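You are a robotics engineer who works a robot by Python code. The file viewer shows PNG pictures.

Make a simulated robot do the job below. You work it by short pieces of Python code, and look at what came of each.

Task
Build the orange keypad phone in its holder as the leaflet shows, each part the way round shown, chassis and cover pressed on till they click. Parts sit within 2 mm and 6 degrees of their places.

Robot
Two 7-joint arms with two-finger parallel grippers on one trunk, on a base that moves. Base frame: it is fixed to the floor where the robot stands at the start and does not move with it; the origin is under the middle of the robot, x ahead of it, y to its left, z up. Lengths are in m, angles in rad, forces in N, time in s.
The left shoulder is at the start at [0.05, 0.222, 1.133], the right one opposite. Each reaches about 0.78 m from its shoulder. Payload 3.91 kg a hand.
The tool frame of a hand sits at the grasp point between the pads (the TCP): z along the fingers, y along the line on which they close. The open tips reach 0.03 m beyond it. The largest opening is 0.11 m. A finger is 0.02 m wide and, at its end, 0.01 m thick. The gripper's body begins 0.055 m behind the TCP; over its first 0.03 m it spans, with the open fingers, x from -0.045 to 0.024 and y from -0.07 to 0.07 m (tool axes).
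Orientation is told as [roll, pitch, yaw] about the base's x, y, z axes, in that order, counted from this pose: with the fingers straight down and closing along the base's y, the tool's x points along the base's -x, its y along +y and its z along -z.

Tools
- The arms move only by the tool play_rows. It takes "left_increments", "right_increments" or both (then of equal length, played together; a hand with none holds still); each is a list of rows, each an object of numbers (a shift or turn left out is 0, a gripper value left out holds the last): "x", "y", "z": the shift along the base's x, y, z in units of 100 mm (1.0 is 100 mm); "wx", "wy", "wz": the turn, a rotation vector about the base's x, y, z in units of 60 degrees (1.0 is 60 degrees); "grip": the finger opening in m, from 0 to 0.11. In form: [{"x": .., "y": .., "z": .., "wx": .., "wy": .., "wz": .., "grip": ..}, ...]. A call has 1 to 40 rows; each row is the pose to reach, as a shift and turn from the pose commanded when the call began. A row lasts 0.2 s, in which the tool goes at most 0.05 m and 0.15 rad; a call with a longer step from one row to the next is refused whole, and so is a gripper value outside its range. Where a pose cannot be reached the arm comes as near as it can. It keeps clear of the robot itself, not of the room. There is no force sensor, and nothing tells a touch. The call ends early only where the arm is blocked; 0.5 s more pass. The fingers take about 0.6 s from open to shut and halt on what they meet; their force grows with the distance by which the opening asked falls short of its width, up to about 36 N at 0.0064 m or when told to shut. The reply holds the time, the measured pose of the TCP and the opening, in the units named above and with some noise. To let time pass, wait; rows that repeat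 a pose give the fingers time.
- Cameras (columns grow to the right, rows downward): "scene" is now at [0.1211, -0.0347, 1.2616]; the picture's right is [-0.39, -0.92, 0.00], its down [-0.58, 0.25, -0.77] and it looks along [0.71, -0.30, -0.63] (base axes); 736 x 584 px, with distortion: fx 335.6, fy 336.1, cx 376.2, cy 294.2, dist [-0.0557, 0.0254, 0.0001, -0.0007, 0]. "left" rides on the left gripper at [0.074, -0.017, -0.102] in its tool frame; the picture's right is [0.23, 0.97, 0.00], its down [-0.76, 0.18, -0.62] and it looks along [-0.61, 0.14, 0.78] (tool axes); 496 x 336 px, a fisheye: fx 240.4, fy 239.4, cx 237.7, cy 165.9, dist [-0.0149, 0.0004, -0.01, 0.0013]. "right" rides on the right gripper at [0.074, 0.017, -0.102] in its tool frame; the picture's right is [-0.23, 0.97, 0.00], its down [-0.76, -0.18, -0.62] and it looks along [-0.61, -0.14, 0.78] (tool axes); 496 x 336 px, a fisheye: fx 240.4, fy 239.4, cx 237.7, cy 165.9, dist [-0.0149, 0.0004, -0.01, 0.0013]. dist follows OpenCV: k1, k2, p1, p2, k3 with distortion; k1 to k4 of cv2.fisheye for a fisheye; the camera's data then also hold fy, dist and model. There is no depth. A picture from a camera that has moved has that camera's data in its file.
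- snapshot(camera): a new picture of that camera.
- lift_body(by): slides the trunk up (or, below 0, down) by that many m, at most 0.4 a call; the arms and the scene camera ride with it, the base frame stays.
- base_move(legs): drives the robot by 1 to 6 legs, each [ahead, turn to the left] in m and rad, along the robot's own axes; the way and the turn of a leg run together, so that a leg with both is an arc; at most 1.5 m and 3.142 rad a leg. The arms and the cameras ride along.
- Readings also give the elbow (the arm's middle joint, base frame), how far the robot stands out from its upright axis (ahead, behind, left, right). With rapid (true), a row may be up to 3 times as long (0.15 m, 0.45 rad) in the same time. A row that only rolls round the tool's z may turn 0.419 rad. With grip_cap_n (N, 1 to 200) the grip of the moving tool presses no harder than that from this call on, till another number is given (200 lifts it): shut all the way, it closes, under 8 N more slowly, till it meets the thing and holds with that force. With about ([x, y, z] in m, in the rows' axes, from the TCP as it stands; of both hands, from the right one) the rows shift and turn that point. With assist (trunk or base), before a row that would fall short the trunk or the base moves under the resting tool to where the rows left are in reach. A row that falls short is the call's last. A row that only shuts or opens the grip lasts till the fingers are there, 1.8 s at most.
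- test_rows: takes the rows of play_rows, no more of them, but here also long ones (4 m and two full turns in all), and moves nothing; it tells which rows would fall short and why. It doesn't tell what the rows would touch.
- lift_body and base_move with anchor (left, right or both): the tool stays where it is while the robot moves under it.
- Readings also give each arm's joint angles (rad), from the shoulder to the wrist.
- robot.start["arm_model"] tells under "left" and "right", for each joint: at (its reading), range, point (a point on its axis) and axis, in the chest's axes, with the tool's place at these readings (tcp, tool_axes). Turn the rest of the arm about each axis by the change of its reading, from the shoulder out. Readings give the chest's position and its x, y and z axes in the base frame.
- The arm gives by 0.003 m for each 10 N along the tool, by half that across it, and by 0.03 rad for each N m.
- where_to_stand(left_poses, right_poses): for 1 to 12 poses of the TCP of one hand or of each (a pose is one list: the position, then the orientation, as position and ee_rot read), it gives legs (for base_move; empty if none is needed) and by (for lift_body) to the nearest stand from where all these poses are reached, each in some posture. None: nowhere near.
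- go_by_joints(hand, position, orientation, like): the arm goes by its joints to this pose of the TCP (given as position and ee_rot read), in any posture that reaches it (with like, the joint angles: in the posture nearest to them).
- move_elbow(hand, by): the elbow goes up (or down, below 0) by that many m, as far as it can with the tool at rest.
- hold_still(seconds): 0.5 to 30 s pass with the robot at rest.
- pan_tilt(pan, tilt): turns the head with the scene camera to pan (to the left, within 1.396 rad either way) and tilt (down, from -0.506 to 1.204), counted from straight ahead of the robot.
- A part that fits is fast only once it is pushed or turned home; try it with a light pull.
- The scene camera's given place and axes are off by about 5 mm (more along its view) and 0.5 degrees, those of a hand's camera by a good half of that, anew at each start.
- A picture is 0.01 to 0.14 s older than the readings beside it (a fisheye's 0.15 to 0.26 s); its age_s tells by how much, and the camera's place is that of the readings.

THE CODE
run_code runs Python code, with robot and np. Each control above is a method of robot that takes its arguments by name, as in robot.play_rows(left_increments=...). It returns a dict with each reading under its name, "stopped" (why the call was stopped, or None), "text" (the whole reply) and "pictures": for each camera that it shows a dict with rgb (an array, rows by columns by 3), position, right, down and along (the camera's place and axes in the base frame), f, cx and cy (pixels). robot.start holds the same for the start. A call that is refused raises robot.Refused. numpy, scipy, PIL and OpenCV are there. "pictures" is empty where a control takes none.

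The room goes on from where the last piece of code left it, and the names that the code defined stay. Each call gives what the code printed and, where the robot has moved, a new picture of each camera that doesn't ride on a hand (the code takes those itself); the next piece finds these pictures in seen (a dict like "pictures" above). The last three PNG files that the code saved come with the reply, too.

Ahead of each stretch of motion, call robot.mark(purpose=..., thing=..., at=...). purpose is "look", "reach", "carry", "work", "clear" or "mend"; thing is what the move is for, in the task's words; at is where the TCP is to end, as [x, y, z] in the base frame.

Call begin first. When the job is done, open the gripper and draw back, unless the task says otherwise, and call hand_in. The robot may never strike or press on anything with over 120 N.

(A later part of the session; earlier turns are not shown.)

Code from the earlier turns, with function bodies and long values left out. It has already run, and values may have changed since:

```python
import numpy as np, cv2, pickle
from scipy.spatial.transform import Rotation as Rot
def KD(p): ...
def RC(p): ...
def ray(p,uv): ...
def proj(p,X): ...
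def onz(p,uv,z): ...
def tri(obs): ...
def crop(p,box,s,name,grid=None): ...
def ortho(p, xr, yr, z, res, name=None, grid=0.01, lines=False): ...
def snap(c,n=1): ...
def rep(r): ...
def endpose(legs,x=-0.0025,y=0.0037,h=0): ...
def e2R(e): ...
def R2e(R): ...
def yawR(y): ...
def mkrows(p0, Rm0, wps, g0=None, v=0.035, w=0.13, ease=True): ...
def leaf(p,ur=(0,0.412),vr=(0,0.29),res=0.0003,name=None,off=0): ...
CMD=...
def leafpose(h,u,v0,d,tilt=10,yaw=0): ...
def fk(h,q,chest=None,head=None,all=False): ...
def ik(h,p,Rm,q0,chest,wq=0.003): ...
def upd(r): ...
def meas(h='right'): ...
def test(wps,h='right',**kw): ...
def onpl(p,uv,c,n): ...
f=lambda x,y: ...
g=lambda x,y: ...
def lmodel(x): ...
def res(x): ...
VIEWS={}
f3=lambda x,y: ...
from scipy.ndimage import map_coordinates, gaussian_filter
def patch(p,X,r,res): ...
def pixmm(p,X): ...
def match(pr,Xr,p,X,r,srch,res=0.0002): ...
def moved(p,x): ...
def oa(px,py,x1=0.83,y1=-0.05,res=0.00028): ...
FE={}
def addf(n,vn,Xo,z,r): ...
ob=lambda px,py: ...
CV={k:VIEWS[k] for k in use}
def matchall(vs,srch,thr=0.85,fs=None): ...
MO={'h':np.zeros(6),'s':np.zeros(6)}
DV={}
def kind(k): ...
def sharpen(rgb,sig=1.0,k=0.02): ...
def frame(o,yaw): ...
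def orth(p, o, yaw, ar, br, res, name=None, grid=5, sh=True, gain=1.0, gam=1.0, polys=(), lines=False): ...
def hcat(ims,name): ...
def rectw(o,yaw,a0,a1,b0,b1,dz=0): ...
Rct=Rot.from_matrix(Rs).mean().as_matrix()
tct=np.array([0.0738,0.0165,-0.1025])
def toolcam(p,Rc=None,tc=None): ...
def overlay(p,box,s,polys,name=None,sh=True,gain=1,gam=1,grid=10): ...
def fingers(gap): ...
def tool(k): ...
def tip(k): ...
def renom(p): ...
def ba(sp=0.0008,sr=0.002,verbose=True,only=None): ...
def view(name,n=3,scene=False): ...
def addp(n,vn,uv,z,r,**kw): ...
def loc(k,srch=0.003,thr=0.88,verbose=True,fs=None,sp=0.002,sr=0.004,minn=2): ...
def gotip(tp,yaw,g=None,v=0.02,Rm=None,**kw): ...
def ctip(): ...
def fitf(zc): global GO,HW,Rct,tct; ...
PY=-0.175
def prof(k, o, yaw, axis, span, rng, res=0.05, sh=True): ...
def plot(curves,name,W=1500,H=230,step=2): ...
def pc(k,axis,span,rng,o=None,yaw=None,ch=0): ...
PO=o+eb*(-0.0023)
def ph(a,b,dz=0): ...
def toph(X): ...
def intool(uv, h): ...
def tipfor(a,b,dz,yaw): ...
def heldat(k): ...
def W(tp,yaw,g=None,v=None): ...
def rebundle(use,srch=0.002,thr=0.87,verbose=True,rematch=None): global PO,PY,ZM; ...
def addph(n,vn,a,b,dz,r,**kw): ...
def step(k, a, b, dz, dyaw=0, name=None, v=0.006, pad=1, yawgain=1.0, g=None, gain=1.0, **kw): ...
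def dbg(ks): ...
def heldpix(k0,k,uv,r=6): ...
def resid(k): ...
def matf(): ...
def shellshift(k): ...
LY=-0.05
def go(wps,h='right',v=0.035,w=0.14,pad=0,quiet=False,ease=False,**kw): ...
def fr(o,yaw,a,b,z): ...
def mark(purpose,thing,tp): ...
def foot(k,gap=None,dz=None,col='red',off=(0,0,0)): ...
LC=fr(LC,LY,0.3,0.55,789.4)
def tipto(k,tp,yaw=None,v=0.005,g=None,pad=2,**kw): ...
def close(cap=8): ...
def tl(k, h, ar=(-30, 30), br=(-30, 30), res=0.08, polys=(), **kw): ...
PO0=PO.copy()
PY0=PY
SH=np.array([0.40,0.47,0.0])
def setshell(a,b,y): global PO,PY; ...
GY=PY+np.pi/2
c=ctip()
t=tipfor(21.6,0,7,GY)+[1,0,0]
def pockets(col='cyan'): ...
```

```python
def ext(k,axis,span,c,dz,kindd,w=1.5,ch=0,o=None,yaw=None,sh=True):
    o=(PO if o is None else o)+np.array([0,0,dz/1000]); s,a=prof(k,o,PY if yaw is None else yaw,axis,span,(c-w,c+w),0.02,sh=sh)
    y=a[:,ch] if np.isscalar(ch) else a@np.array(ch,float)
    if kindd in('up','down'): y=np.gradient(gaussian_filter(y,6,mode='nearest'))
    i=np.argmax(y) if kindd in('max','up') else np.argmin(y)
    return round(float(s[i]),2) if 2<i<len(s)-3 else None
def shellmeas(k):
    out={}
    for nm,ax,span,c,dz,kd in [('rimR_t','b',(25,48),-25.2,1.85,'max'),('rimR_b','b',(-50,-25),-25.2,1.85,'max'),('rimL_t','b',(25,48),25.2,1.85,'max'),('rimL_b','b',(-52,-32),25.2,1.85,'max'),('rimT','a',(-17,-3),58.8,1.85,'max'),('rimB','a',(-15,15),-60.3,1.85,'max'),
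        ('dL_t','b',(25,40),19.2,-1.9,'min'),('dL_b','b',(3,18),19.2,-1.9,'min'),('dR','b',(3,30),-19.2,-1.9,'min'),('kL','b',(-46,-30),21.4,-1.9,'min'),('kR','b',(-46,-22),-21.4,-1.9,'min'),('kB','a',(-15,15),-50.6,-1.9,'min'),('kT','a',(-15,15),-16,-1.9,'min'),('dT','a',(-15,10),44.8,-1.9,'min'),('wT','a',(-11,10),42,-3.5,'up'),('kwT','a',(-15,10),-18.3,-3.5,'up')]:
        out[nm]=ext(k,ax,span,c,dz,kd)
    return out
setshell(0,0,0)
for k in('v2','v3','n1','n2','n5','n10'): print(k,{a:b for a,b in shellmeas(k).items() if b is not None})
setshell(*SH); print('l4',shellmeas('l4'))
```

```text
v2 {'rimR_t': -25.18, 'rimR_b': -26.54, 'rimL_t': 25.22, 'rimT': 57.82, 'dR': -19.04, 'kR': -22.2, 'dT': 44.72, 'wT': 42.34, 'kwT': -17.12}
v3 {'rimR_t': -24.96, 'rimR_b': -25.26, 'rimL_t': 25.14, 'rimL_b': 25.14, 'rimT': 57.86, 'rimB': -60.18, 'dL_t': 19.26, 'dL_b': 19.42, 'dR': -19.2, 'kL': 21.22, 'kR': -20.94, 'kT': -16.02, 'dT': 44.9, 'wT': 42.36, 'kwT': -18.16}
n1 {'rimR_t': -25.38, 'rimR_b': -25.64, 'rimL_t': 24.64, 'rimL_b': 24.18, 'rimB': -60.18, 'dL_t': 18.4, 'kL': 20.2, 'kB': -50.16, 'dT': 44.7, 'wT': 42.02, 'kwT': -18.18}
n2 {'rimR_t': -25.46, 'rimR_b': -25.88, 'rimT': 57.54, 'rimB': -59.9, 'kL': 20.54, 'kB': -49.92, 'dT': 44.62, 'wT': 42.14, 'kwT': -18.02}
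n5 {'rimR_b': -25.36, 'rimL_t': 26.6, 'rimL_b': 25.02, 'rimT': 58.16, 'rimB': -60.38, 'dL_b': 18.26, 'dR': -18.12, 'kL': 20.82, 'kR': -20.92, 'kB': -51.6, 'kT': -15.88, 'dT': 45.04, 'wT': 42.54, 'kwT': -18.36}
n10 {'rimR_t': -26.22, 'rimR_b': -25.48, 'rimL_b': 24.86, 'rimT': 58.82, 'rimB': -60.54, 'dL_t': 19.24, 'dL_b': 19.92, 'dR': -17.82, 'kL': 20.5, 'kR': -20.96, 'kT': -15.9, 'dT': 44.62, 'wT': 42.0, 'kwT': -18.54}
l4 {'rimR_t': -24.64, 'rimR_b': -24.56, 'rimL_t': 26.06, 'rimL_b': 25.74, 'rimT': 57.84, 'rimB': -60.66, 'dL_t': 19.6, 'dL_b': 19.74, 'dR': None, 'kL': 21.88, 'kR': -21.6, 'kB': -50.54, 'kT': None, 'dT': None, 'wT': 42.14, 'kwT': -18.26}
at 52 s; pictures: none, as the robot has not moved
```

```python
EDG={'rimR':('b',-25.2,1.85,'max'),'rimL':('b',25.1,1.85,'max'),'rimT':('a',57.85,1.85,'max'),'rimB':('a',-60.25,1.85,'max'),'dL':('b',19.15,-1.9,'min'),'dR':('b',-19.15,-1.9,'min'),'kL':('b',21.15,-1.9,'min'),'kR':('b',-21.15,-1.9,'min'),'kB':('a',-50.2,-1.9,'min'),'kT':('a',-15.95,-1.9,'min'),'dT':('a',44.8,-1.9,'min')}
def sloc(k,segs,verbose=True,sz=0.8,E=None):
    global PO,PY
    E=EDG if E is None else E
    Pz=PO[2]
    for it in range(3):
        o,ea,eb=frame(PO,PY); cam=toph(CV[k]['position']*1000); A=[];y=[];nm=[]
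        for n,s0,s1 in segs:
            e=E[n]; ax,c,dz,kd=e[:4]; m=ext(k,ax,(s0,s1),c,dz,kd,w=1.6 if it==0 else 1.1,ch=e[4] if len(e)>4 else 0)
            if m is None: continue
            mid=(s0+s1)/2; h=cam[2]-dz
            A.append([0,1,(c-cam[1])/h,mid] if ax=='b' else [1,0,(c-cam[0])/h,-mid]); y.append(m-c); nm.append(n)
        A=np.array(A); y=np.array(y); w=np.ones(len(y)); pr=np.diag([1/2.,1/2.,1/sz,1/0.02]); p0=np.array([0,0,(Pz-PO[2])*1000,0])
        for j in range(5):
            x=np.linalg.lstsq(np.r_[A*w[:,None]/0.12,pr],np.r_[y*w/0.12,pr@p0],rcond=None)[0]; r=y-A@x; w=1/np.sqrt(1+(r/0.25)**2)
        PO=o+(x[0]*ea+x[1]*eb+np.array([0,0,x[2]]))/1000; PY+=x[3]
    o,ea,eb=frame(PO0,PY0); d=(PO-o)*1000
    if verbose: print('shell shift',np.round([d@ea,d@eb,d[2]],2),round(PY-PY0,4),'res',' '.join('%s:%.2f'%(a,b) for a,b in zip(nm,r)))
SIDE=[('rimR',-50,-35),('rimR',-35,-15),('rimR',-15,10),('rimR',10,30),('rimR',30,48),('rimL',-52,-32),('rimT',-17,-3),('rimB',-17,0),('rimB',0,17),('kL',-46,-30),('kB',-15,15)]
sloc('l4',SIDE+[('rimL',25,48),('dL',3,40)]); print(heldat('l4'))
print([ (ext('l4_t','a',(-15,15),13,0.6,'min',o=np.zeros(3),yaw=0), ext('l4_t','b',(-8,10),21.8,0.6,'min',o=np.zeros(3),yaw=0),ext('l4_t','b',(-8,10),-21.8,0.6,'min',o=np.zeros(3),yaw=0))])
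for sp in ((-18,-8),(-5,5),(8,18)): print(ext('l3_t','a',sp,13,0.6,'min',o=np.zeros(3),yaw=0),ext('l3_t','a',sp,-22.5,0.6,'min',o=np.zeros(3),yaw=0))
for sp in ((-20,-12),(-5,5)): print(ext('l3_t','b',sp,21.8,0.6,'min',o=np.zeros(3),yaw=0),ext('l3_t','b',sp,-21.8,0.6,'min',o=np.zeros(3),yaw=0))
```

```text
shell shift [0.21 0.92 0.43] 0.0001 res rimR:0.04 rimR:0.06 rimR:-0.02 rimR:-0.02 rimR:-0.02 rimL:-0.08 rimT:0.03 rimB:-0.04 rimB:-0.00 kL:0.02 kB:0.02 rimL:0.22 dL:-0.20
(array([21.99,  1.12,  8.97]), np.float64(8.37), array([-1.6000e-03,  4.0000e-04,  1.5728e+00]))
[(12.76, 21.84, -21.78)]
12.9 -22.58
12.86 -22.6
12.84 -22.56
21.86 -21.78
21.86 -21.72
at 52 s; pictures: none, as the robot has not moved
```

```python
HELD=np.array([4.86,0.04,-0.6])
def step(k,a,b,dz,dyaw=None,name=None,v=0.006,pad=2,g=None,segs=None,E=None,**kw):
    hp,tz,e=heldat(k); o,ea,eb=frame(PO,PY)
    d=((a-hp[0])*ea+(b-hp[1])*eb)+np.array([0,0,dz-tz])
    ey=0 if dyaw is None else (dyaw-e[2]+np.pi)%(2*np.pi)-np.pi
    Rn=Rot.from_rotvec([0,0,ey]).as_matrix()@CMD['right'][1]
    off=CMD['right'][1]@HELD-Rn@HELD; off[2]=0
    print('move',d.round(2),round(ey,4))
    go([W(ctip()+d+off,Rn,g)],v=v,pad=pad,**kw)
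    if name:
        view(name); DV[name]=DV[k].copy(); CV[name]=moved(moved(VIEWS[name],MO['h']),DV[name]); loc(name)
        if segs: sloc(name,segs,E=E)
        print('HELD at',*heldat(name))
step('l4',21.5,0,2.6,name='l5',segs=SIDE,pad=3)
hcat([orth(CV['l5'],PO,PY,(-20,62),(-32,32),0.08,gain=1.5,polys=pockets())],'b.png')
```

```text
move [-0.59 -1.02 -5.77] 0
t 52.6 stop None err [ 1.4  0.4 -0. ] rerr [-0.002 -0.002 -0.002] gap 0.0458 q [ 1.4   1.14 -1.28  2.1   1.58 -1.72 -0.2 ] chest z 1.0054 tilt [0.0, 0.0]
l5 6 med 0.12 tip [ 657.78 -257.67  811.93] tip-cmd [0.29 0.29 1.3 ] rot [ 0.3 -2.6 -5.7] read-cmd [ 1.4  0.4 -0. ] bad ['cam']
shell shift [0.17 0.83 0.41] 0.0004 res rimR:0.02 rimR:0.04 rimR:0.00 rimR:-0.01 rimR:0.01 rimL:0.02 rimT:0.02 rimB:-0.03 rimB:0.01 kL:-0.08 kB:-0.01
HELD at [22.53 -0.98  2.71] 2.12 [-2.5000e-03 -8.0000e-04  1.5648e+00]
at 53 s; pictures: scene, b.png
```

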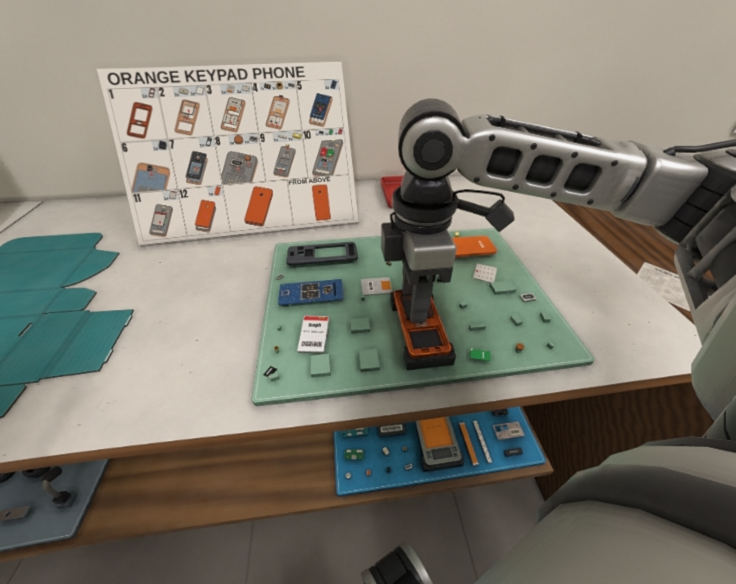

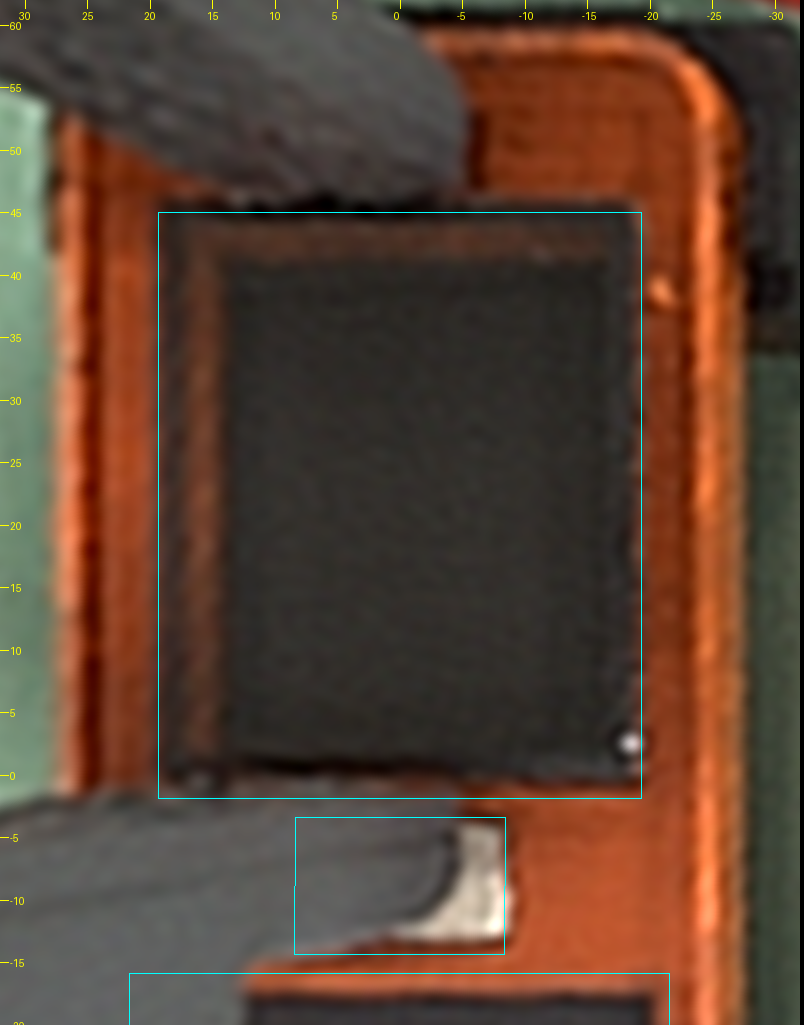

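```python
def jac(q,chest):
    p0,R0_=fk('right',q,chest,0.244); J=np.zeros((6,7))
    for i in range(7):
        d=np.zeros(7); d[i]=1e-5; p1,R1=fk('right',q+d,chest,0.244); J[:3,i]=(p1+R1[:,2]*.03-p0-R0_[:,2]*.03)/1e-5; J[3:,i]=Rot.from_matrix(R1@R0_.T).as_rotvec()/1e-5
    return J
def pd(a,b): return np.r_[(b[0]+b[1][:,2]*.03-a[0]-a[1][:,2]*.03),Rot.from_matrix(b[1]@a[1].T).as_rotvec()]*1000
np.set_printoptions(linewidth=200,suppress=True)
for a,b in [('n1','n2'),('n5','n6'),('n6','n8'),('n8','n9'),('n9','n10'),('l1','l2'),('l4','l5')]:
    A,B=VIEWS[a],VIEWS[b]; J=jac(A['q'],A['chest']); dq=(B['q']-A['q'])*1000; dc=pd(A['cmd'],B['cmd'])
    print(a,b,'cmd',dc.round(1),'\n   vis',pd(tool(a),tool(b)).round(1),'fk',(J@dq).round(1),'read',pd((A['tcp'],A['R']),(B['tcp'],B['R'])).round(1),'\n   dq',dq.round(0),'pinv',(np.linalg.pinv(J)@dc).round(1),'null',np.linalg.svd(J)[2][-1].round(2),'chest',((B['chest']-A['chest'])*1000).round(1))
print(J.round(2))
```

```text
n1 n2 cmd [  0.1   1.7 -28.    0.    0.    0. ] 
   vis [ -0.4   3.5 -26.8   0.1  -1.1  -1.4] fk [  0.7   3.4 -27.4  -1.    0.2  -2.3] read [ -0.4   2.8 -27.7  -0.3  -2.   -0. ] 
   dq [-59.  -3. -30.   8. -55.  68.   7.] pinv [-55.    4.7 -36.8  10.6 -54.   72.9   0.1] null [ 0.64  0.05 -0.73  0.    0.11  0.19 -0.01] chest [0. 0. 0.]
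n5 n6 cmd [  0.7  -0.1 -10.3   0.    0.   -2.9] 
   vis [ -1.1  -0.7 -11.2   0.1   0.9 -12.7] fk [ -0.9  -1.  -10.2  -1.3   1.4   0.9] read [-1.2 -1.4 -9.3  0.   0.   0. ] 
   dq [-24.   7. -12.   7. -26.  21.  -4.] pinv [-21.8   2.9 -15.2   1.5 -28.   23.4  -1.7] null [ 0.63  0.06 -0.72  0.    0.11  0.25 -0.02] chest [0. 0. 0.]
n6 n8 cmd [1.7 0.5 0.2 0.  0.  0. ] 
   vis [ 2.4  0.2  0.2 -0.3  1.1  0.5] fk [ 2.5  0.6  0.1  1.3  1.2 -1. ] read [ 2.6  1.  -0.1  0.   0.   0. ] 
   dq [  0.  -5.   0. -11.   0.   0.  -5.] pinv [ 0.7 -4.3 -0.1 -7.  -0.5 -0.9 -2.7] null [ 0.64  0.05 -0.72  0.    0.11  0.25 -0.01] chest [0. 0. 0.]
n8 n9 cmd [-0.6  0.3 -0.3  0.   0.   0. ] 
   vis [-0.  -0.1  0.   0.3  0.1 -0. ] fk [ 0.1 -0.6  0.  -0.2 -0.1 -2. ] read [-0.1 -0.1 -0.   0.   0.   0. ] 
   dq [0. 2. 0. 0. 0. 0. 0.] pinv [-0.7 -0.1 -0.5  2.1 -0.7  0.8  2.2] null [ 0.64  0.05 -0.72  0.    0.12  0.25 -0.01] chest [0. 0. 0.]
n9 n10 cmd [-0.3  0.1 -0.   0.   0.   0. ] 
   vis [-1.   0.3 -1.  -0.  -0.8  0. ] fk [-1.1  0.6 -0.6  0.5 -1.   0.7] read [-0.5  0.5 -1.2  0.   0.   0. ] 
   dq [-2.  0.  0.  5. -2.  2.  4.] pinv [ 0.  -0.1  0.   1.   0.1  0.   1.1] null [ 0.64  0.05 -0.72  0.    0.11  0.25 -0.01] chest [ 0.   0.  -0.1]
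l1 l2 cmd [  1.6   0.4 -11.1   0.    0.    0. ] 
   vis [  1.6   1.5 -10.    0.7  -1.4  -0. ] fk [  2.1   2.1 -10.1  -0.7  -2.5   0.8] read [  0.9   2.2 -10.1  -2.1  -1.9  -3. ] 
   dq [-22.  -9. -14.  -2. -24.  30.   5.] pinv [-20.2  -4.  -20.1  -4.1 -23.1  33.1  -1.1] null [ 0.71  0.   -0.71  0.    0.    0.   -0.  ] chest [-0.2  0.1  0. ]
l4 l5 cmd [-0.6 -1.  -5.8  0.   0.   0. ] 
   vis [ 0.2 -2.2 -6.3  1.  -1.1 -7.9] fk [ 0.4 -2.3 -6.2 -0.1 -0.1 -0.9] read [ 0.9 -1.2 -5.7 -0.2 -1.  -1. ] 
   dq [-15.   9.  -5.   2. -14.  14.  -8.] pinv [-12.2   6.5  -6.8   5.2 -12.2  13.8  -2.8] null [ 0.61  0.08 -0.72  0.    0.15  0.28 -0.01] chest [0. 0. 0.]
[[ 0.18  0.05  0.15 -0.23 -0.2   0.08  0.  ]
 [ 0.05 -0.35  0.1   0.11  0.08  0.21  0.  ]
 [ 0.32  0.01  0.27 -0.   -0.   -0.   -0.  ]
 [ 0.24 -0.15  0.63 -0.08  0.35  0.93  0.  ]
 [-0.97 -0.04 -0.78 -0.15  0.92 -0.36 -0.  ]
 [-0.   -0.99 -0.07  0.99  0.17  0.   -1.  ]]
at 53 s; pictures: none, as the robot has not moved
```

```python
def again(k,name,segs=None,sec=0.5,E=None):
    r=robot.hold_still(seconds=sec); upd(r); view(name); DV[name]=DV[k].copy(); CV[name]=moved(moved(VIEWS[name],MO['h']),DV[name]); loc(name)
    if segs: sloc(name,segs,E=E)
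    print('HELD at',*heldat(name),VIEWS[name]['q'])
again('l5','l6',SIDE)
print(VIEWS['l5']['q'],[ (k,VIEWS[k]['age_s']) for k in('n5','n6','n7','n8','n9','n10','l1','l2','l4','l5','l6')])
```

```text
l6 7 med 0.12 tip [ 657.92 -257.79  811.63] tip-cmd [0.42 0.18 1.  ] rot [-2.6  0.4 -6.3] read-cmd [ 1.4  0.3 -0. ] bad ['cam']
shell shift [0.3  0.87 0.44] 0.0002 res rimR:0.06 rimR:0.08 rimR:0.01 rimR:-0.01 rimR:-0.01 rimL:-0.02 rimT:0.05 rimB:-0.02 rimB:-0.00 kL:-0.12 kB:-0.02
HELD at [22.55 -1.1   2.4 ] 1.78 [-0.      0.0026  1.5643] [ 1.4    1.14  -1.281  2.103  1.576 -1.724 -0.195]
[ 1.4    1.14  -1.281  2.103  1.576 -1.724 -0.195] [('n5', 0.22), ('n6', 0.238), ('n7', 0.221), ('n8', 0.232), ('n9', 0.222), ('n10', 0.233), ('l1', 0.228), ('l2', 0.229), ('l4', 0.248), ('l5', 0.232), ('l6', 0.242)]
at 53 s; pictures: scene
```

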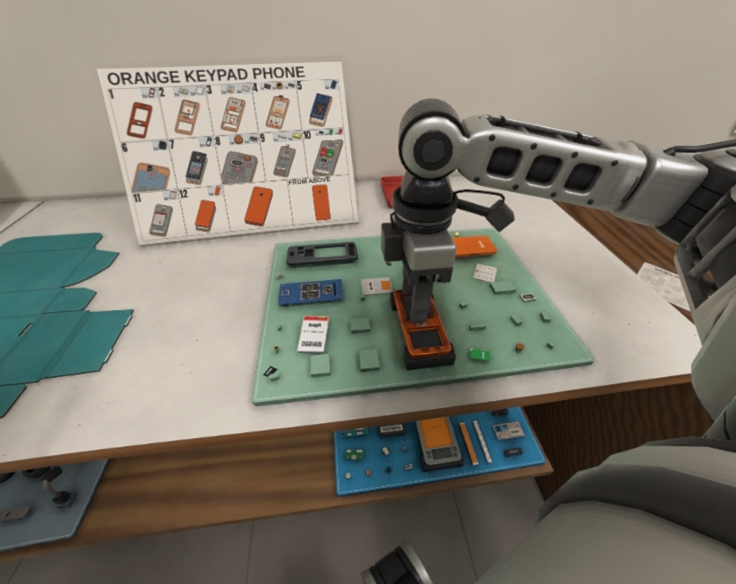

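```python
def nudge(k,da,db,dz,dyaw=0,name=None,segs=None,pad=3,E=None,g=None,v=0.006,**kw):
    o,ea,eb=frame(PO,PY); Rn=Rot.from_rotvec([0,0,dyaw]).as_matrix()@CMD['right'][1]
    go([W(ctip()+da*ea+db*eb+[0,0,dz],Rn,g)],pad=pad,v=v,**kw)
    if name:
        view(name); DV[name]=DV[k].copy(); CV[name]=moved(moved(VIEWS[name],MO['h']),DV[name]); loc(name)
        if segs: sloc(name,segs,E=E)
        print('HELD at',*heldat(name))
nudge('l6',-0.75,0.8,-0.8,0.004,'l7',SIDE)
```

```text
t 54.0 stop None err [ 0.8 -0.3 -0.9] rerr [-0.002 -0.002  0.002] gap 0.0458 q [ 1.4   1.14 -1.28  2.11  1.57 -1.72 -0.2 ] chest z 1.0054 tilt [0.0, 0.0]
l7 7 med 0.12 tip [ 657.28 -256.9   809.75] tip-cmd [ 0.39  0.14 -0.08] rot [-2.5 -0.1 -1.8] read-cmd [ 0.8 -0.3 -0.9] bad ['cam']
shell shift [0.27 0.91 0.38] 0.0 res rimR:0.07 rimR:0.05 rimR:-0.01 rimR:0.01 rimR:-0.01 rimL:-0.05 rimT:0.04 rimB:-0.02 rimB:0.00 kL:-0.05 kB:-0.02
HELD at [21.84 -0.37  0.58] -0.03 [-0.0005  0.0024  1.573 ]
at 54 s; pictures: scene
```

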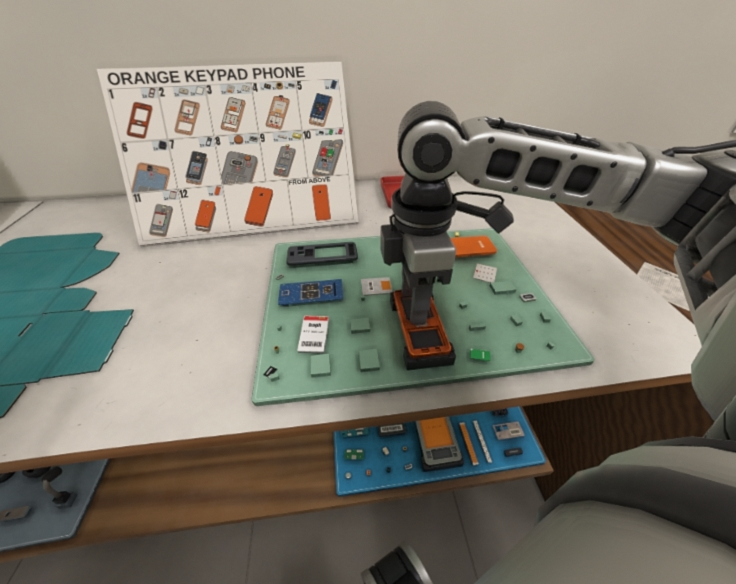

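```python
a=orth(CV['l7'],PO,PY,(-10,52),(-28,28),0.07,gain=1.6)
nudge('l7',-0.35,0.37,0.85,0.0,'l8',SIDE)
hcat([a,orth(CV['l8'],PO,PY,(-10,52),(-28,28),0.07,gain=1.6)],'b.png')
```

```text
t 55.3 stop None err [ 1.   0.4 -1.4] rerr [-0.002 -0.002  0.003] gap 0.0458 q [ 1.4   1.14 -1.28  2.11  1.57 -1.72 -0.2 ] chest z 1.0054 tilt [0.0, 0.0]
l8 7 med 0.11 tip [ 656.36 -256.53  810.67] tip-cmd [-0.26  0.09 -0.01] rot [-3.4  0.3 -1.3] read-cmd [ 1.   0.4 -1.4] bad ['ear', 'cam']
shell shift [0.26 0.94 0.29] 0.0005 res rimR:0.06 rimR:0.06 rimR:0.02 rimR:0.01 rimR:-0.03 rimL:-0.03 rimT:0.04 rimB:-0.03 rimB:-0.03 kL:-0.09 kB:0.01
HELD at [20.88 -0.21  1.59] 0.97 [-0.0003  0.0034  1.573 ]
at 55 s; pictures: scene, b.png
```

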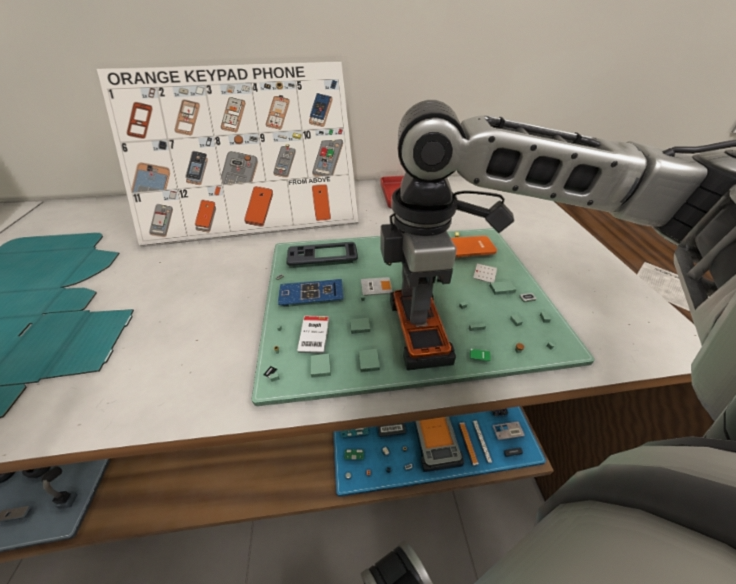

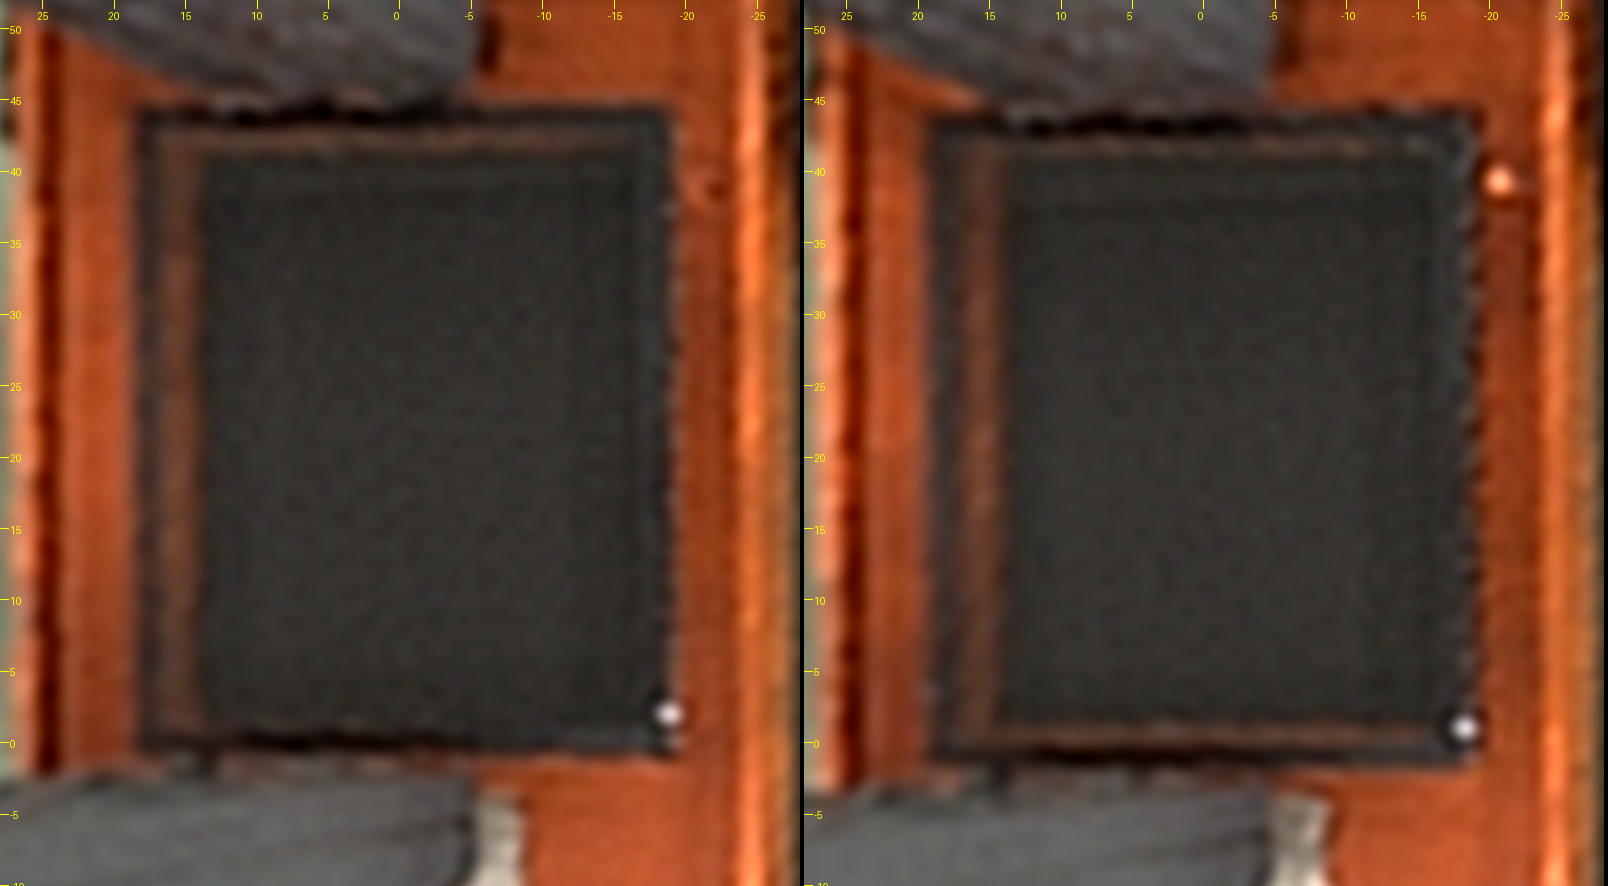

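```python
nudge('l8',0.35,0.2,-0.9,0.0,'l9',SIDE)
```

```text
t 56.1 stop None err [-0.5  0.9 -1.1] rerr [-0.002 -0.002  0.003] gap 0.0458 q [ 1.4   1.13 -1.28  2.11  1.57 -1.72 -0.2 ] chest z 1.0054 tilt [0.0, 0.0]
l9 7 med 0.16 tip [ 657.04 -255.73  809.66] tip-cmd [ 0.05  0.76 -0.12] rot [-2.1  0.2 -2.1] read-cmd [-0.5  0.9 -1.1] bad ['cam']
shell shift [0.3  0.95 0.38] -0.0004 res rimR:0.04 rimR:0.04 rimR:0.02 rimR:0.02 rimR:-0.02 rimL:0.00 rimT:0.04 rimB:-0.03 rimB:0.01 kL:-0.10 kB:-0.03
HELD at [21.37  0.7   0.49] -0.12 [-0.0001  0.0021  1.5731]
at 56 s; pictures: scene
```

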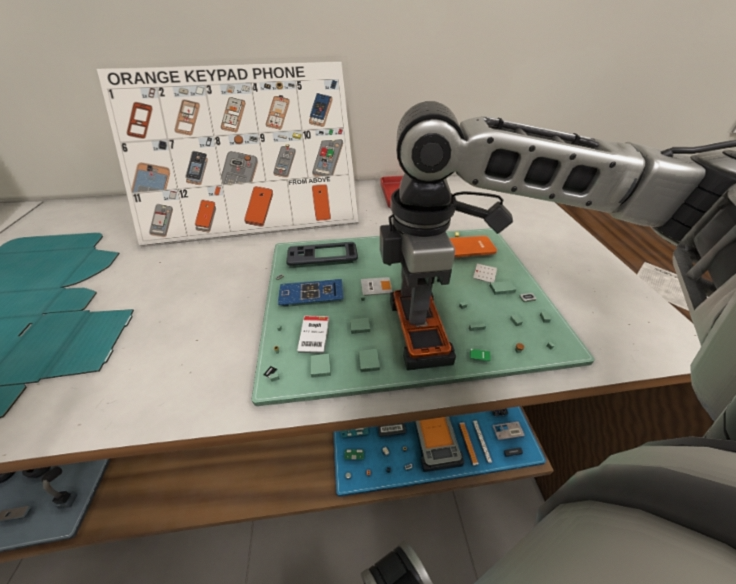

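```python
Q=np.radians(0.1)
for a,b in [('n6','n8'),('n8','n9'),('n9','n10'),('n8','n10'),('l4','l6'),('l6','l7'),('l7','l8'),('l8','l9')]:
    A,B=VIEWS[a],VIEWS[b]; J=jac(A['q'],A['chest']); n=np.round(B['q']/Q)-np.round(A['q']/Q); dq=n*Q*1000; dc=pd(A['cmd'],B['cmd'])
    print(a,b,'cmd',dc.round(1),'vis',pd(tool(a),tool(b)).round(1),'fk',(J@dq).round(1),'\n     n',n,'pinv',(np.linalg.pinv(J)@dc/Q/1000).round(1),(B['q']/Q).round(1))
print(robot.test_rows(right_increments=[dict(x=0.003)]))
```

```text
n6 n8 cmd [1.7 0.5 0.2 0.  0.  0. ] vis [ 2.4  0.2  0.2 -0.3  1.1  0.5] fk [2.4 0.7 0.  1.3 1.2 0. ] 
     n [ 0. -3.  0. -6.  0.  0. -3.] pinv [ 0.4 -2.4 -0.  -4.  -0.3 -0.5 -1.6] [ 833.1  679.  -776.9 1272.   919.  -966.   831.9]
n8 n9 cmd [-0.6  0.3 -0.3  0.   0.   0. ] vis [-0.  -0.1  0.   0.3  0.1 -0. ] fk [ 0.1 -0.5  0.  -0.2 -0.  -1.7] 
     n [0. 1. 0. 0. 0. 0. 0.] pinv [-0.4 -0.1 -0.3  1.2 -0.4  0.5  1.3] [ 833.1  680.1 -776.9 1272.   919.  -966.   831.9]
n9 n10 cmd [-0.3  0.1 -0.   0.   0.   0. ] vis [-1.   0.3 -1.  -0.  -0.8  0. ] fk [-1.2  0.6 -0.5  0.4 -1.   1.5] 
     n [-1.  0.  0.  3. -1.  1.  2.] pinv [ 0.  -0.   0.   0.6  0.1  0.   0.6] [ 831.9  680.1 -776.9 1274.8  917.9 -964.9  834.2]
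n8 n10 cmd [-0.8  0.4 -0.3  0.   0.   0. ] vis [-1.   0.2 -1.   0.3 -0.7 -0. ] fk [-1.1  0.1 -0.5  0.2 -1.  -0.2] 
     n [-1.  1.  0.  3. -1.  1.  2.] pinv [-0.4 -0.1 -0.3  1.8 -0.3  0.5  1.9] [ 831.9  680.1 -776.9 1274.8  917.9 -964.9  834.2]
l4 l6 cmd [-0.6 -1.  -5.8  0.   0.   0. ] vis [ 0.4 -2.4 -6.6 -1.9  1.9 -8.4] fk [ 0.3 -2.3 -6.4 -0.4  0.9 -0.1] 
     n [-9.  5. -3.  1. -8.  8. -5.] pinv [-7.   3.7 -3.9  3.  -7.   7.9 -1.6] [ 802.1  653.2 -734.  1204.9  903.  -987.8 -111.7]
l6 l7 cmd [-0.6  0.9 -0.8  0.   0.   4. ] vis [-0.6  0.9 -1.9  0.1 -0.5  8.5] fk [-0.3  1.3 -1.6  1.1 -2.4  9.7] 
     n [-2. -1. -1.  2. -3.  3. -3.] pinv [-0.8 -1.1 -0.7  1.3 -0.9  0.9 -0.1] [ 799.8  652.  -735.1 1207.2  900.1 -984.9 -115.2]
l7 l8 cmd [-0.3  0.4  0.8  0.   0.   0. ] vis [-0.9  0.4  0.9 -0.9  0.4  0.5] fk [-0.8  0.   1.  -0.6  1.2 -1.4] 
     n [ 1.  0.  1.  1.  2. -2.  2.] pinv [ 1.  -0.7  0.6  0.4  1.1 -1.2  1.2] [ 801.   652.  -734.  1207.8  901.8 -987.2 -112.9]
l8 l9 cmd [ 0.4  0.1 -0.9  0.   0.   0. ] vis [ 0.7  0.8 -1.   1.2 -0.  -0.8] fk [ 0.5  0.9 -1.1 -0.4 -0.4  1.3] 
     n [-1. -2. -1. -1. -2.  1.  0.] pinv [-1.  -0.4 -0.7 -0.8 -1.3  1.1 -0.5] [ 799.8  649.7 -735.1 1207.2  900.1 -986.1 -112.9]
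{'stopped': None, 'text': 'every row is in reach', 'every row is in reach': '', 'pictures': {}}
at 56 s; pictures: scene
```

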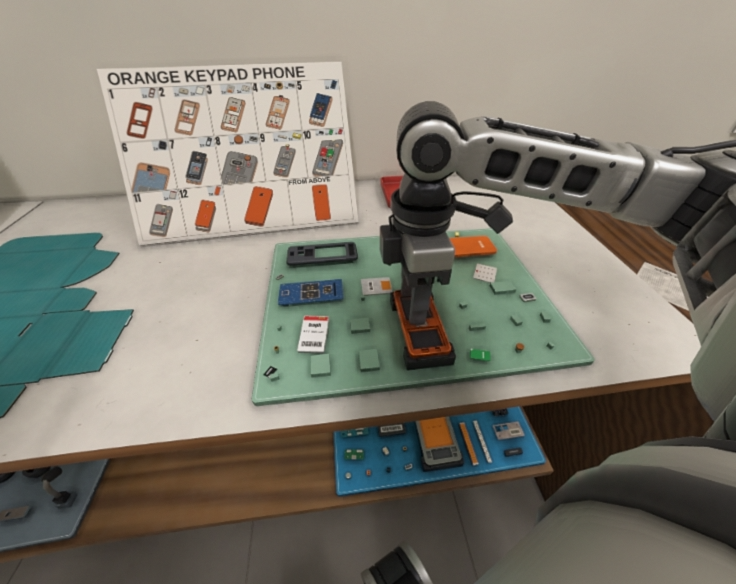

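```python
nudge('l9',0.1,-0.6,0.15,0.0,'l10',SIDE)
```

```text
t 57.0 stop None err [-0.5  1.5 -1.2] rerr [-0.002 -0.002  0.003] gap 0.0458 q [ 1.4   1.13 -1.28  2.11  1.57 -1.72 -0.2 ] chest z 1.0054 tilt [0.0, 0.0]
l10 7 med 0.17 tip [ 657.01 -255.74  809.7 ] tip-cmd [ 0.03  1.35 -0.23] rot [-2.   0.1 -2. ] read-cmd [-0.5  1.5 -1.2] bad ['cam']
shell shift [0.3  0.94 0.39] -0.0004 res rimR:0.05 rimR:0.07 rimR:0.02 rimR:-0.00 rimR:-0.02 rimL:-0.02 rimT:0.05 rimB:-0.02 rimB:0.01 kL:-0.10 kB:-0.04
HELD at [21.35  0.7   0.51] -0.1 [-0.0002  0.002   1.5733]
at 57 s; pictures: scene
```

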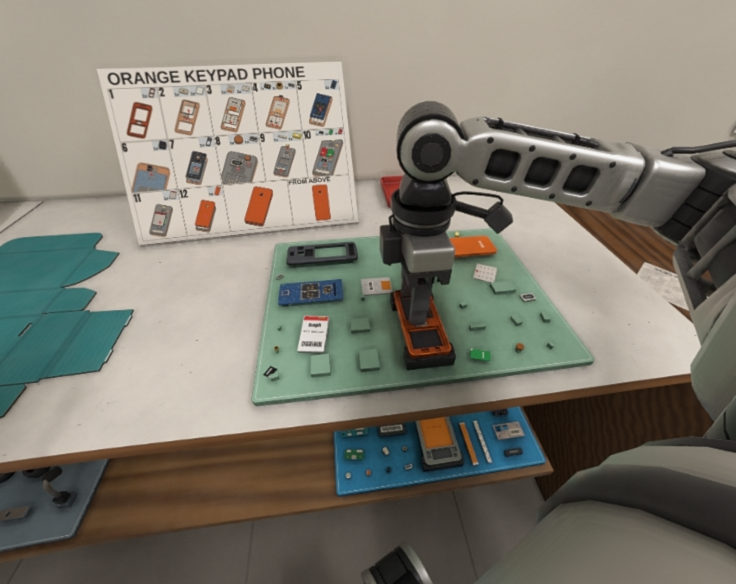

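```python
nudge('l10',-0.1,0.25,0.9,0.0,'l11',SIDE)
```

```text
t 57.9 stop None err [-0.1  0.5 -1.5] rerr [-0.002 -0.002  0.003] gap 0.0458 q [ 1.4   1.14 -1.28  2.11  1.57 -1.72 -0.2 ] chest z 1.0054 tilt [0.0, 0.0]
l11 7 med 0.16 tip [ 656.67 -256.74  810.72] tip-cmd [-0.26  0.09 -0.11] rot [-3.1  0.7 -1.7] read-cmd [-0.1  0.5 -1.5] bad ['cam']
shell shift [0.24 0.93 0.33] -0.0005 res rimR:0.06 rimR:0.06 rimR:0.01 rimR:0.01 rimR:-0.03 rimL:-0.04 rimT:0.04 rimB:-0.03 rimB:-0.02 kL:-0.08 kB:0.01
HELD at [21.24 -0.33  1.61] 0.99 [0.0002 0.0032 1.5736]
at 58 s; pictures: scene
```

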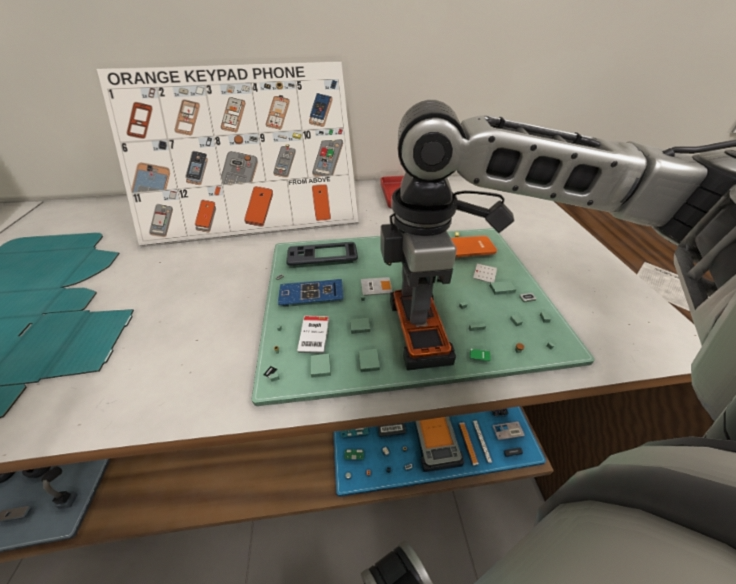

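```python
mark('clear','lens',ctip())
nudge('l11',0,0,0,0,'l12',SIDE,g=0.0492,pad=2)
hcat([orth(CV[k],PO,PY,(-10,52),(-28,28),0.07,gain=1.8) for k in('l11','l12')],'b.png')
```

```text
t 58.9 stop None err [-0.1  0.4 -1.6] rerr [-0.002 -0.002  0.003] gap 0.0498 q [ 1.4   1.14 -1.28  2.11  1.57 -1.72 -0.2 ] chest z 1.0054 tilt [0.0, 0.0]
l12 7 med 0.14 tip [ 656.69 -256.76  810.69] tip-cmd [-0.24  0.07 -0.14] rot [-2.7  0.5 -1.7] read-cmd [-0.1  0.4 -1.6] bad ['cam']
shell shift [0.25 0.93 0.31] -0.0003 res rimR:0.05 rimR:0.05 rimR:0.02 rimR:0.00 rimR:-0.02 rimL:-0.03 rimT:0.04 rimB:-0.02 rimB:0.01 kL:-0.07 kB:-0.03
HELD at [21.26 -0.35  1.59] 0.98 [0.     0.0028 1.5734]
at 59 s; pictures: scene, b.png
```

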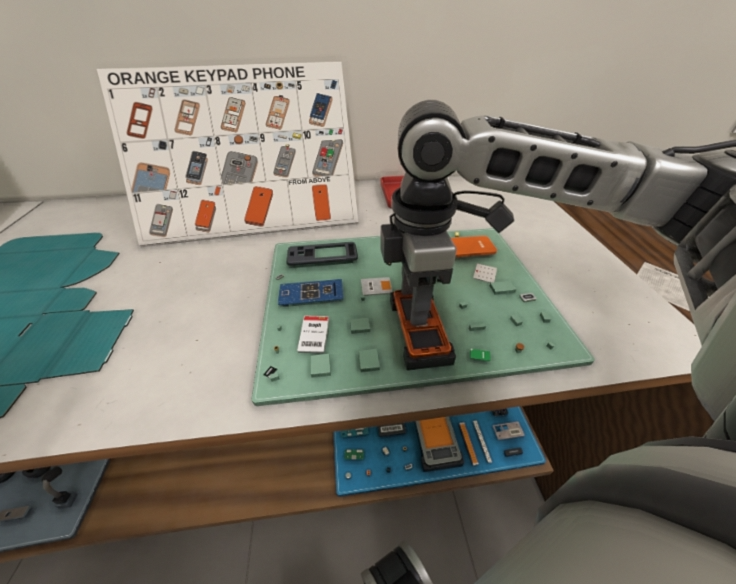

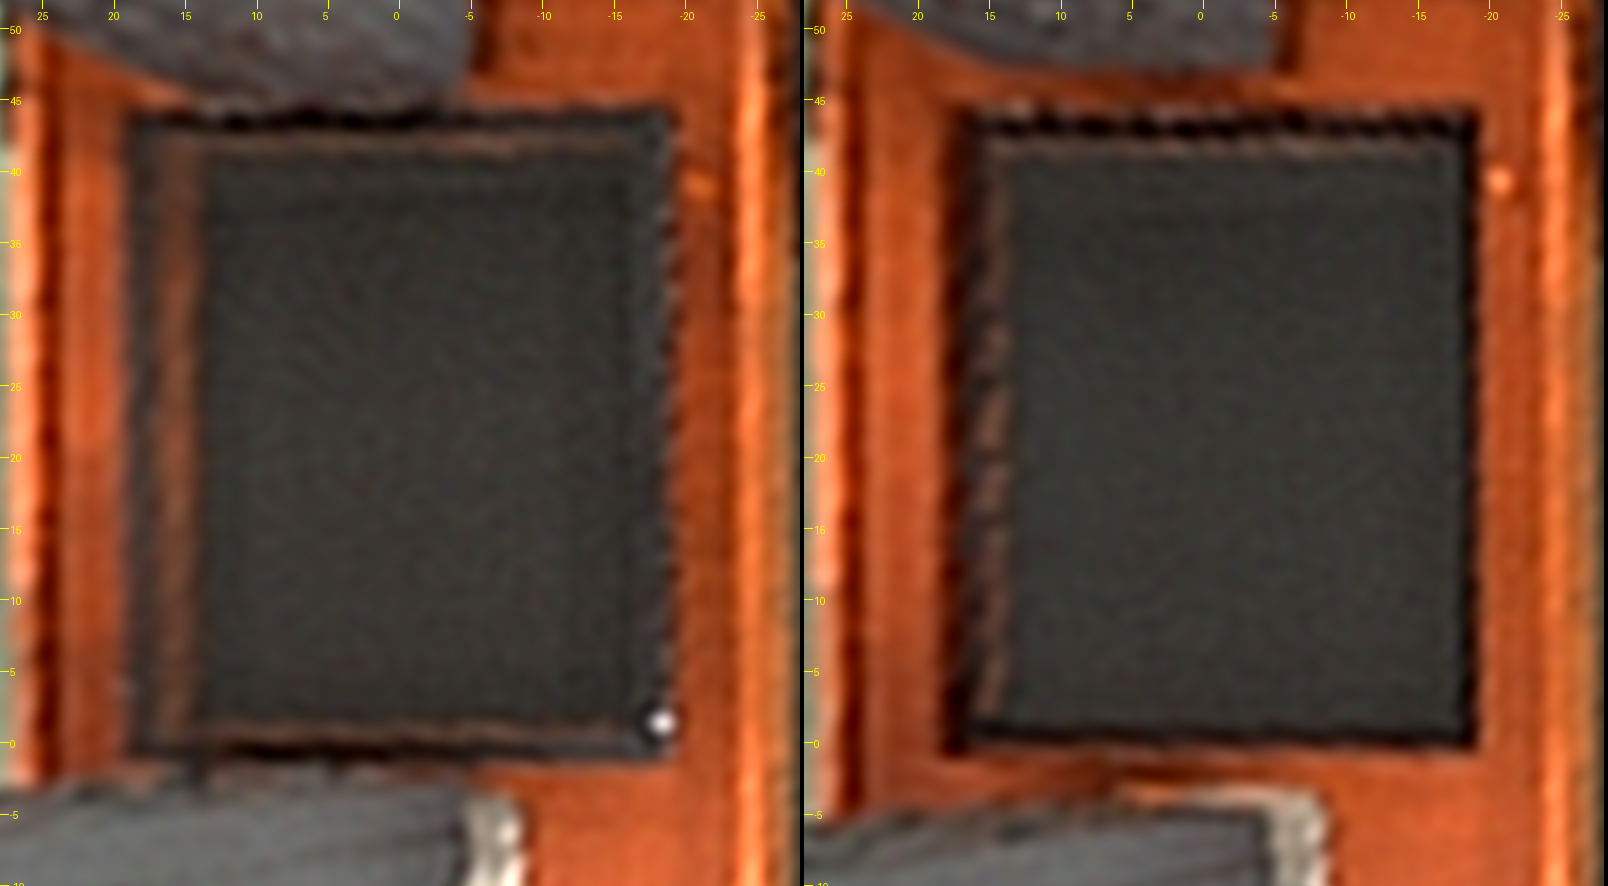

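```python
def rectfit(k,C,yaw,ha,hb,kinds,ch=0,sp=0.6,w=2.0):
    # C in mm (with z); kinds for +a,-a,+b,-b edges
    C=np.array(C,float)
    for it in range(2):
        e=lambda ax,s,c,kd:ext(k,ax,s,c,0,kd,w=w,ch=ch,o=C/1000,yaw=yaw)
        m={}
        for nm,ax,c,kd,L in(('+a','a',ha,kinds[0],hb),('-a','a',-ha,kinds[1],hb),('+b','b',hb,kinds[2],ha),('-b','b',-hb,kinds[3],ha)):
            m[nm]=(e(ax,(-L*.85,-L*.15),c,kd),e(ax,(L*.15,L*.85),c,kd),L)
        ok={n:v for n,v in m.items() if None not in v}
        ys=[((v[0]-v[1])/v[2] if n[1]=='a' else (v[1]-v[0])/v[2],v[2]**2) for n,v in ok.items()]
        dy=sum(a*b for a,b in ys)/sum(b for a,b in ys) if ys else 0
        g=lambda n,d:np.mean([x for x in m[n][:2] if x is not None]) if any(x is not None for x in m[n][:2]) else d
        a1,a0,b1,b0=g('+a',ha),g('-a',-ha),g('+b',hb),g('-b',-hb)
        C=fr(C,yaw,(a1+a0)/2,(b1+b0)/2,C[2]); yaw+=dy; ha,hb=(a1-a0)/2,(b1-b0)/2
    print(k,'C',C.round(2),'yaw',round(yaw,4),'size',round(2*ha,2),round(2*hb,2),{n:v[:2] for n,v in m.items()})
    return C,yaw,ha,hb
BR=('down','up','down','up'); DK=('up','down','up','down')
for k in('v2','v1'): DC,DY,_,_=rectfit(k,[735.5,-230.5,791.2],-0.19,18.8,22.8,BR,ch=(1,-1,0))
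for k in('v2','l1','R2'): KC,KY,_,_=rectfit(k,[713.4,-412.3,791.1],0.88,17,21,BR,ch=(1,-.5,0))
DC,DY,_,_=rectfit('v2',[735.5,-230.5,791.2],-0.19,18.8,22.8,BR,ch=(1,-1,0)); KC,KY,_,_=rectfit('l1',[713.4,-412.3,791.1],0.88,17,21,BR,ch=(1,-.5,0))
hcat([orth(CV['v2'],DC/1000,DY,(-45,45),(-45,45),0.12,polys=[(rectw(DC/1000,DY,-18.8,18.8,-22.8,22.8),'cyan')]),orth(CV['l1'],KC/1000,KY,(-45,45),(-45,45),0.12,polys=[(rectw(KC/1000,KY,-17,17,-21,21),'cyan')])],'a.png')
```

```text
v2 C [ 736.25 -229.42  791.2 ] yaw -0.2056 size 38.73 45.66 {'+a': (19.39, 19.35), '-a': (-19.39, -19.33), '+b': (22.82, 22.8), '-b': (-22.84, -22.86)}
v1 C [ 736.49 -229.25  791.2 ] yaw -0.202 size 38.45 46.28 {'+a': (19.21, 19.25), '-a': (-19.2, -19.24), '+b': (23.3, 23.12), '-b': (-23.01, -23.13)}
v2 C [ 713.71 -411.62  791.1 ] yaw 0.8854 size 33.57 41.74 {'+a': (16.76, 16.8), '-a': (-16.67, -16.91), '+b': (21.1, 20.7), '-b': (-20.8, -20.88)}
l1 C [ 713.81 -411.69  791.1 ] yaw 0.8948 size 33.71 41.49 {'+a': (16.87, 16.83), '-a': (-16.84, -16.88), '+b': (20.81, 20.71), '-b': (-20.71, -20.75)}
R2 C [ 713.8  -411.52  791.1 ] yaw 0.8869 size 33.93 41.88 {'+a': (16.95, 16.93), '-a': (-17.02, -16.96), '+b': (21.02, 20.9), '-b': (-20.96, -20.88)}
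v2 C [ 736.25 -229.42  791.2 ] yaw -0.2056 size 38.73 45.66 {'+a': (19.39, 19.35), '-a': (-19.39, -19.33), '+b': (22.82, 22.8), '-b': (-22.84, -22.86)}
l1 C [ 713.81 -411.69  791.1 ] yaw 0.8948 size 33.71 41.49 {'+a': (16.87, 16.83), '-a': (-16.84, -16.88), '+b': (20.81, 20.71), '-b': (-20.71, -20.75)}
at 59 s; pictures: a.png
```

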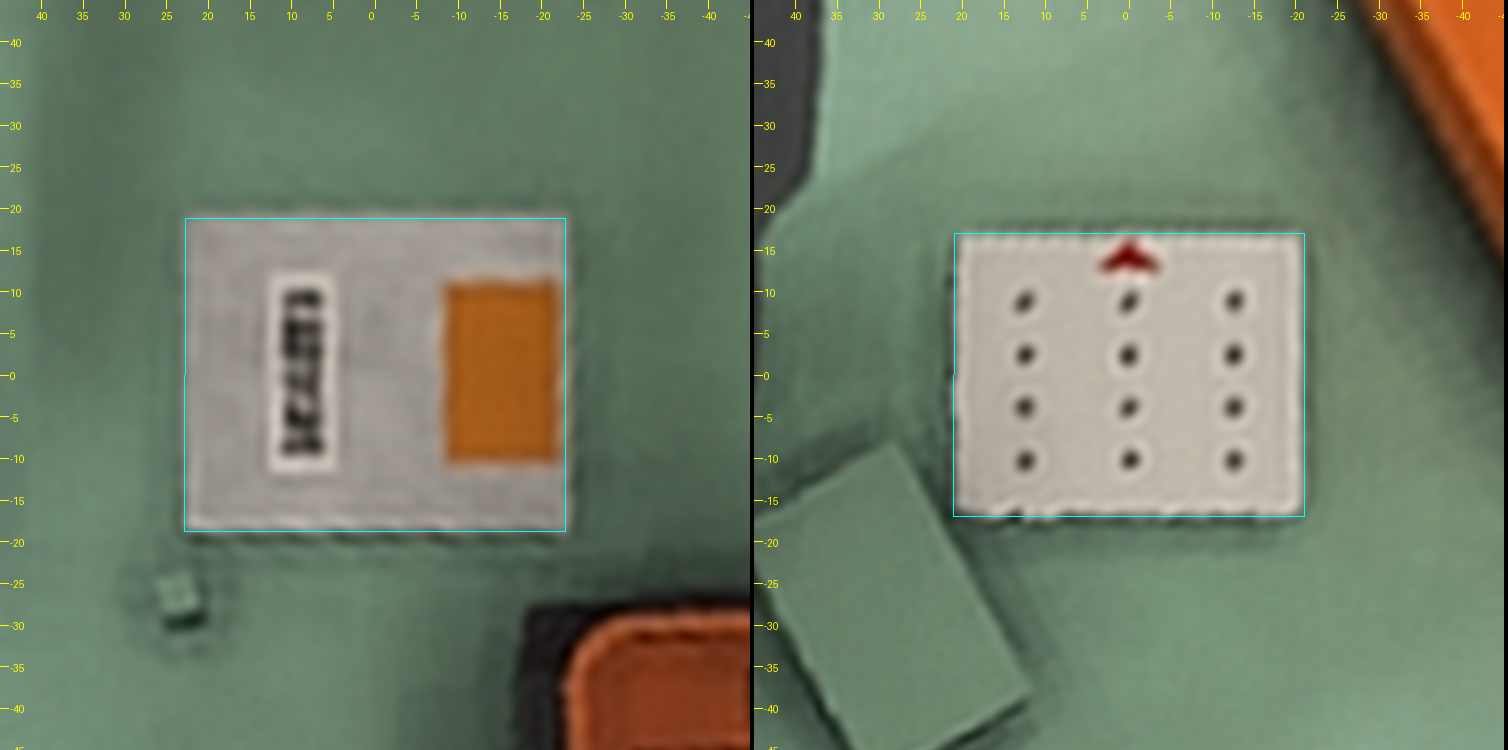

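```python
DC=fr(DC,DY,0.35,0,791.2); GY=DY+np.pi; c=ctip(); t=fr(DC,DY,0,0,798)
w=[W(c+[0,0,10],CMD['right'][1],v=0.01),W(c+[12,4,20],PY+np.pi/2+0.14,0.053),W(t+[-4,0,25],GY-0.05),W(t+[0,0,5],GY,v=0.012),W(t,GY)]
print(test(w)); mark('reach','display',t)
go(w,pad=2); view('d1',scene=True); loc('d1'); crop(VIEWS['d1'],(0,0,496,230),3,'a.png',50)
orth(CV['d1'],DC/1000,DY,(-45,45),(-45,45),0.1,'b.png',polys=foot('d1',dz=790)+[(rectw(DC/1000,DY,-18.8,18.8,-22.8,22.8),'cyan')])
```

```text
every row is in reach
t 62.4 stop None err [ 0.4  1.3 -0.5] rerr [-0.003  0.002  0.004] gap 0.0526 q [ 1.39  0.92 -1.29  1.75  1.48 -1.72 -1.88] chest z 1.0065 tilt [0.0, 0.0]
d1 11 med 0.17 tip [ 735.32 -228.34  798.41] tip-cmd [-1.28  1.15  0.41] rot [ 2.  -0.8  1.4] read-cmd [ 0.4  1.3 -0.5] bad ['cam']
at 62 s; pictures: scene, a.png, b.png
```

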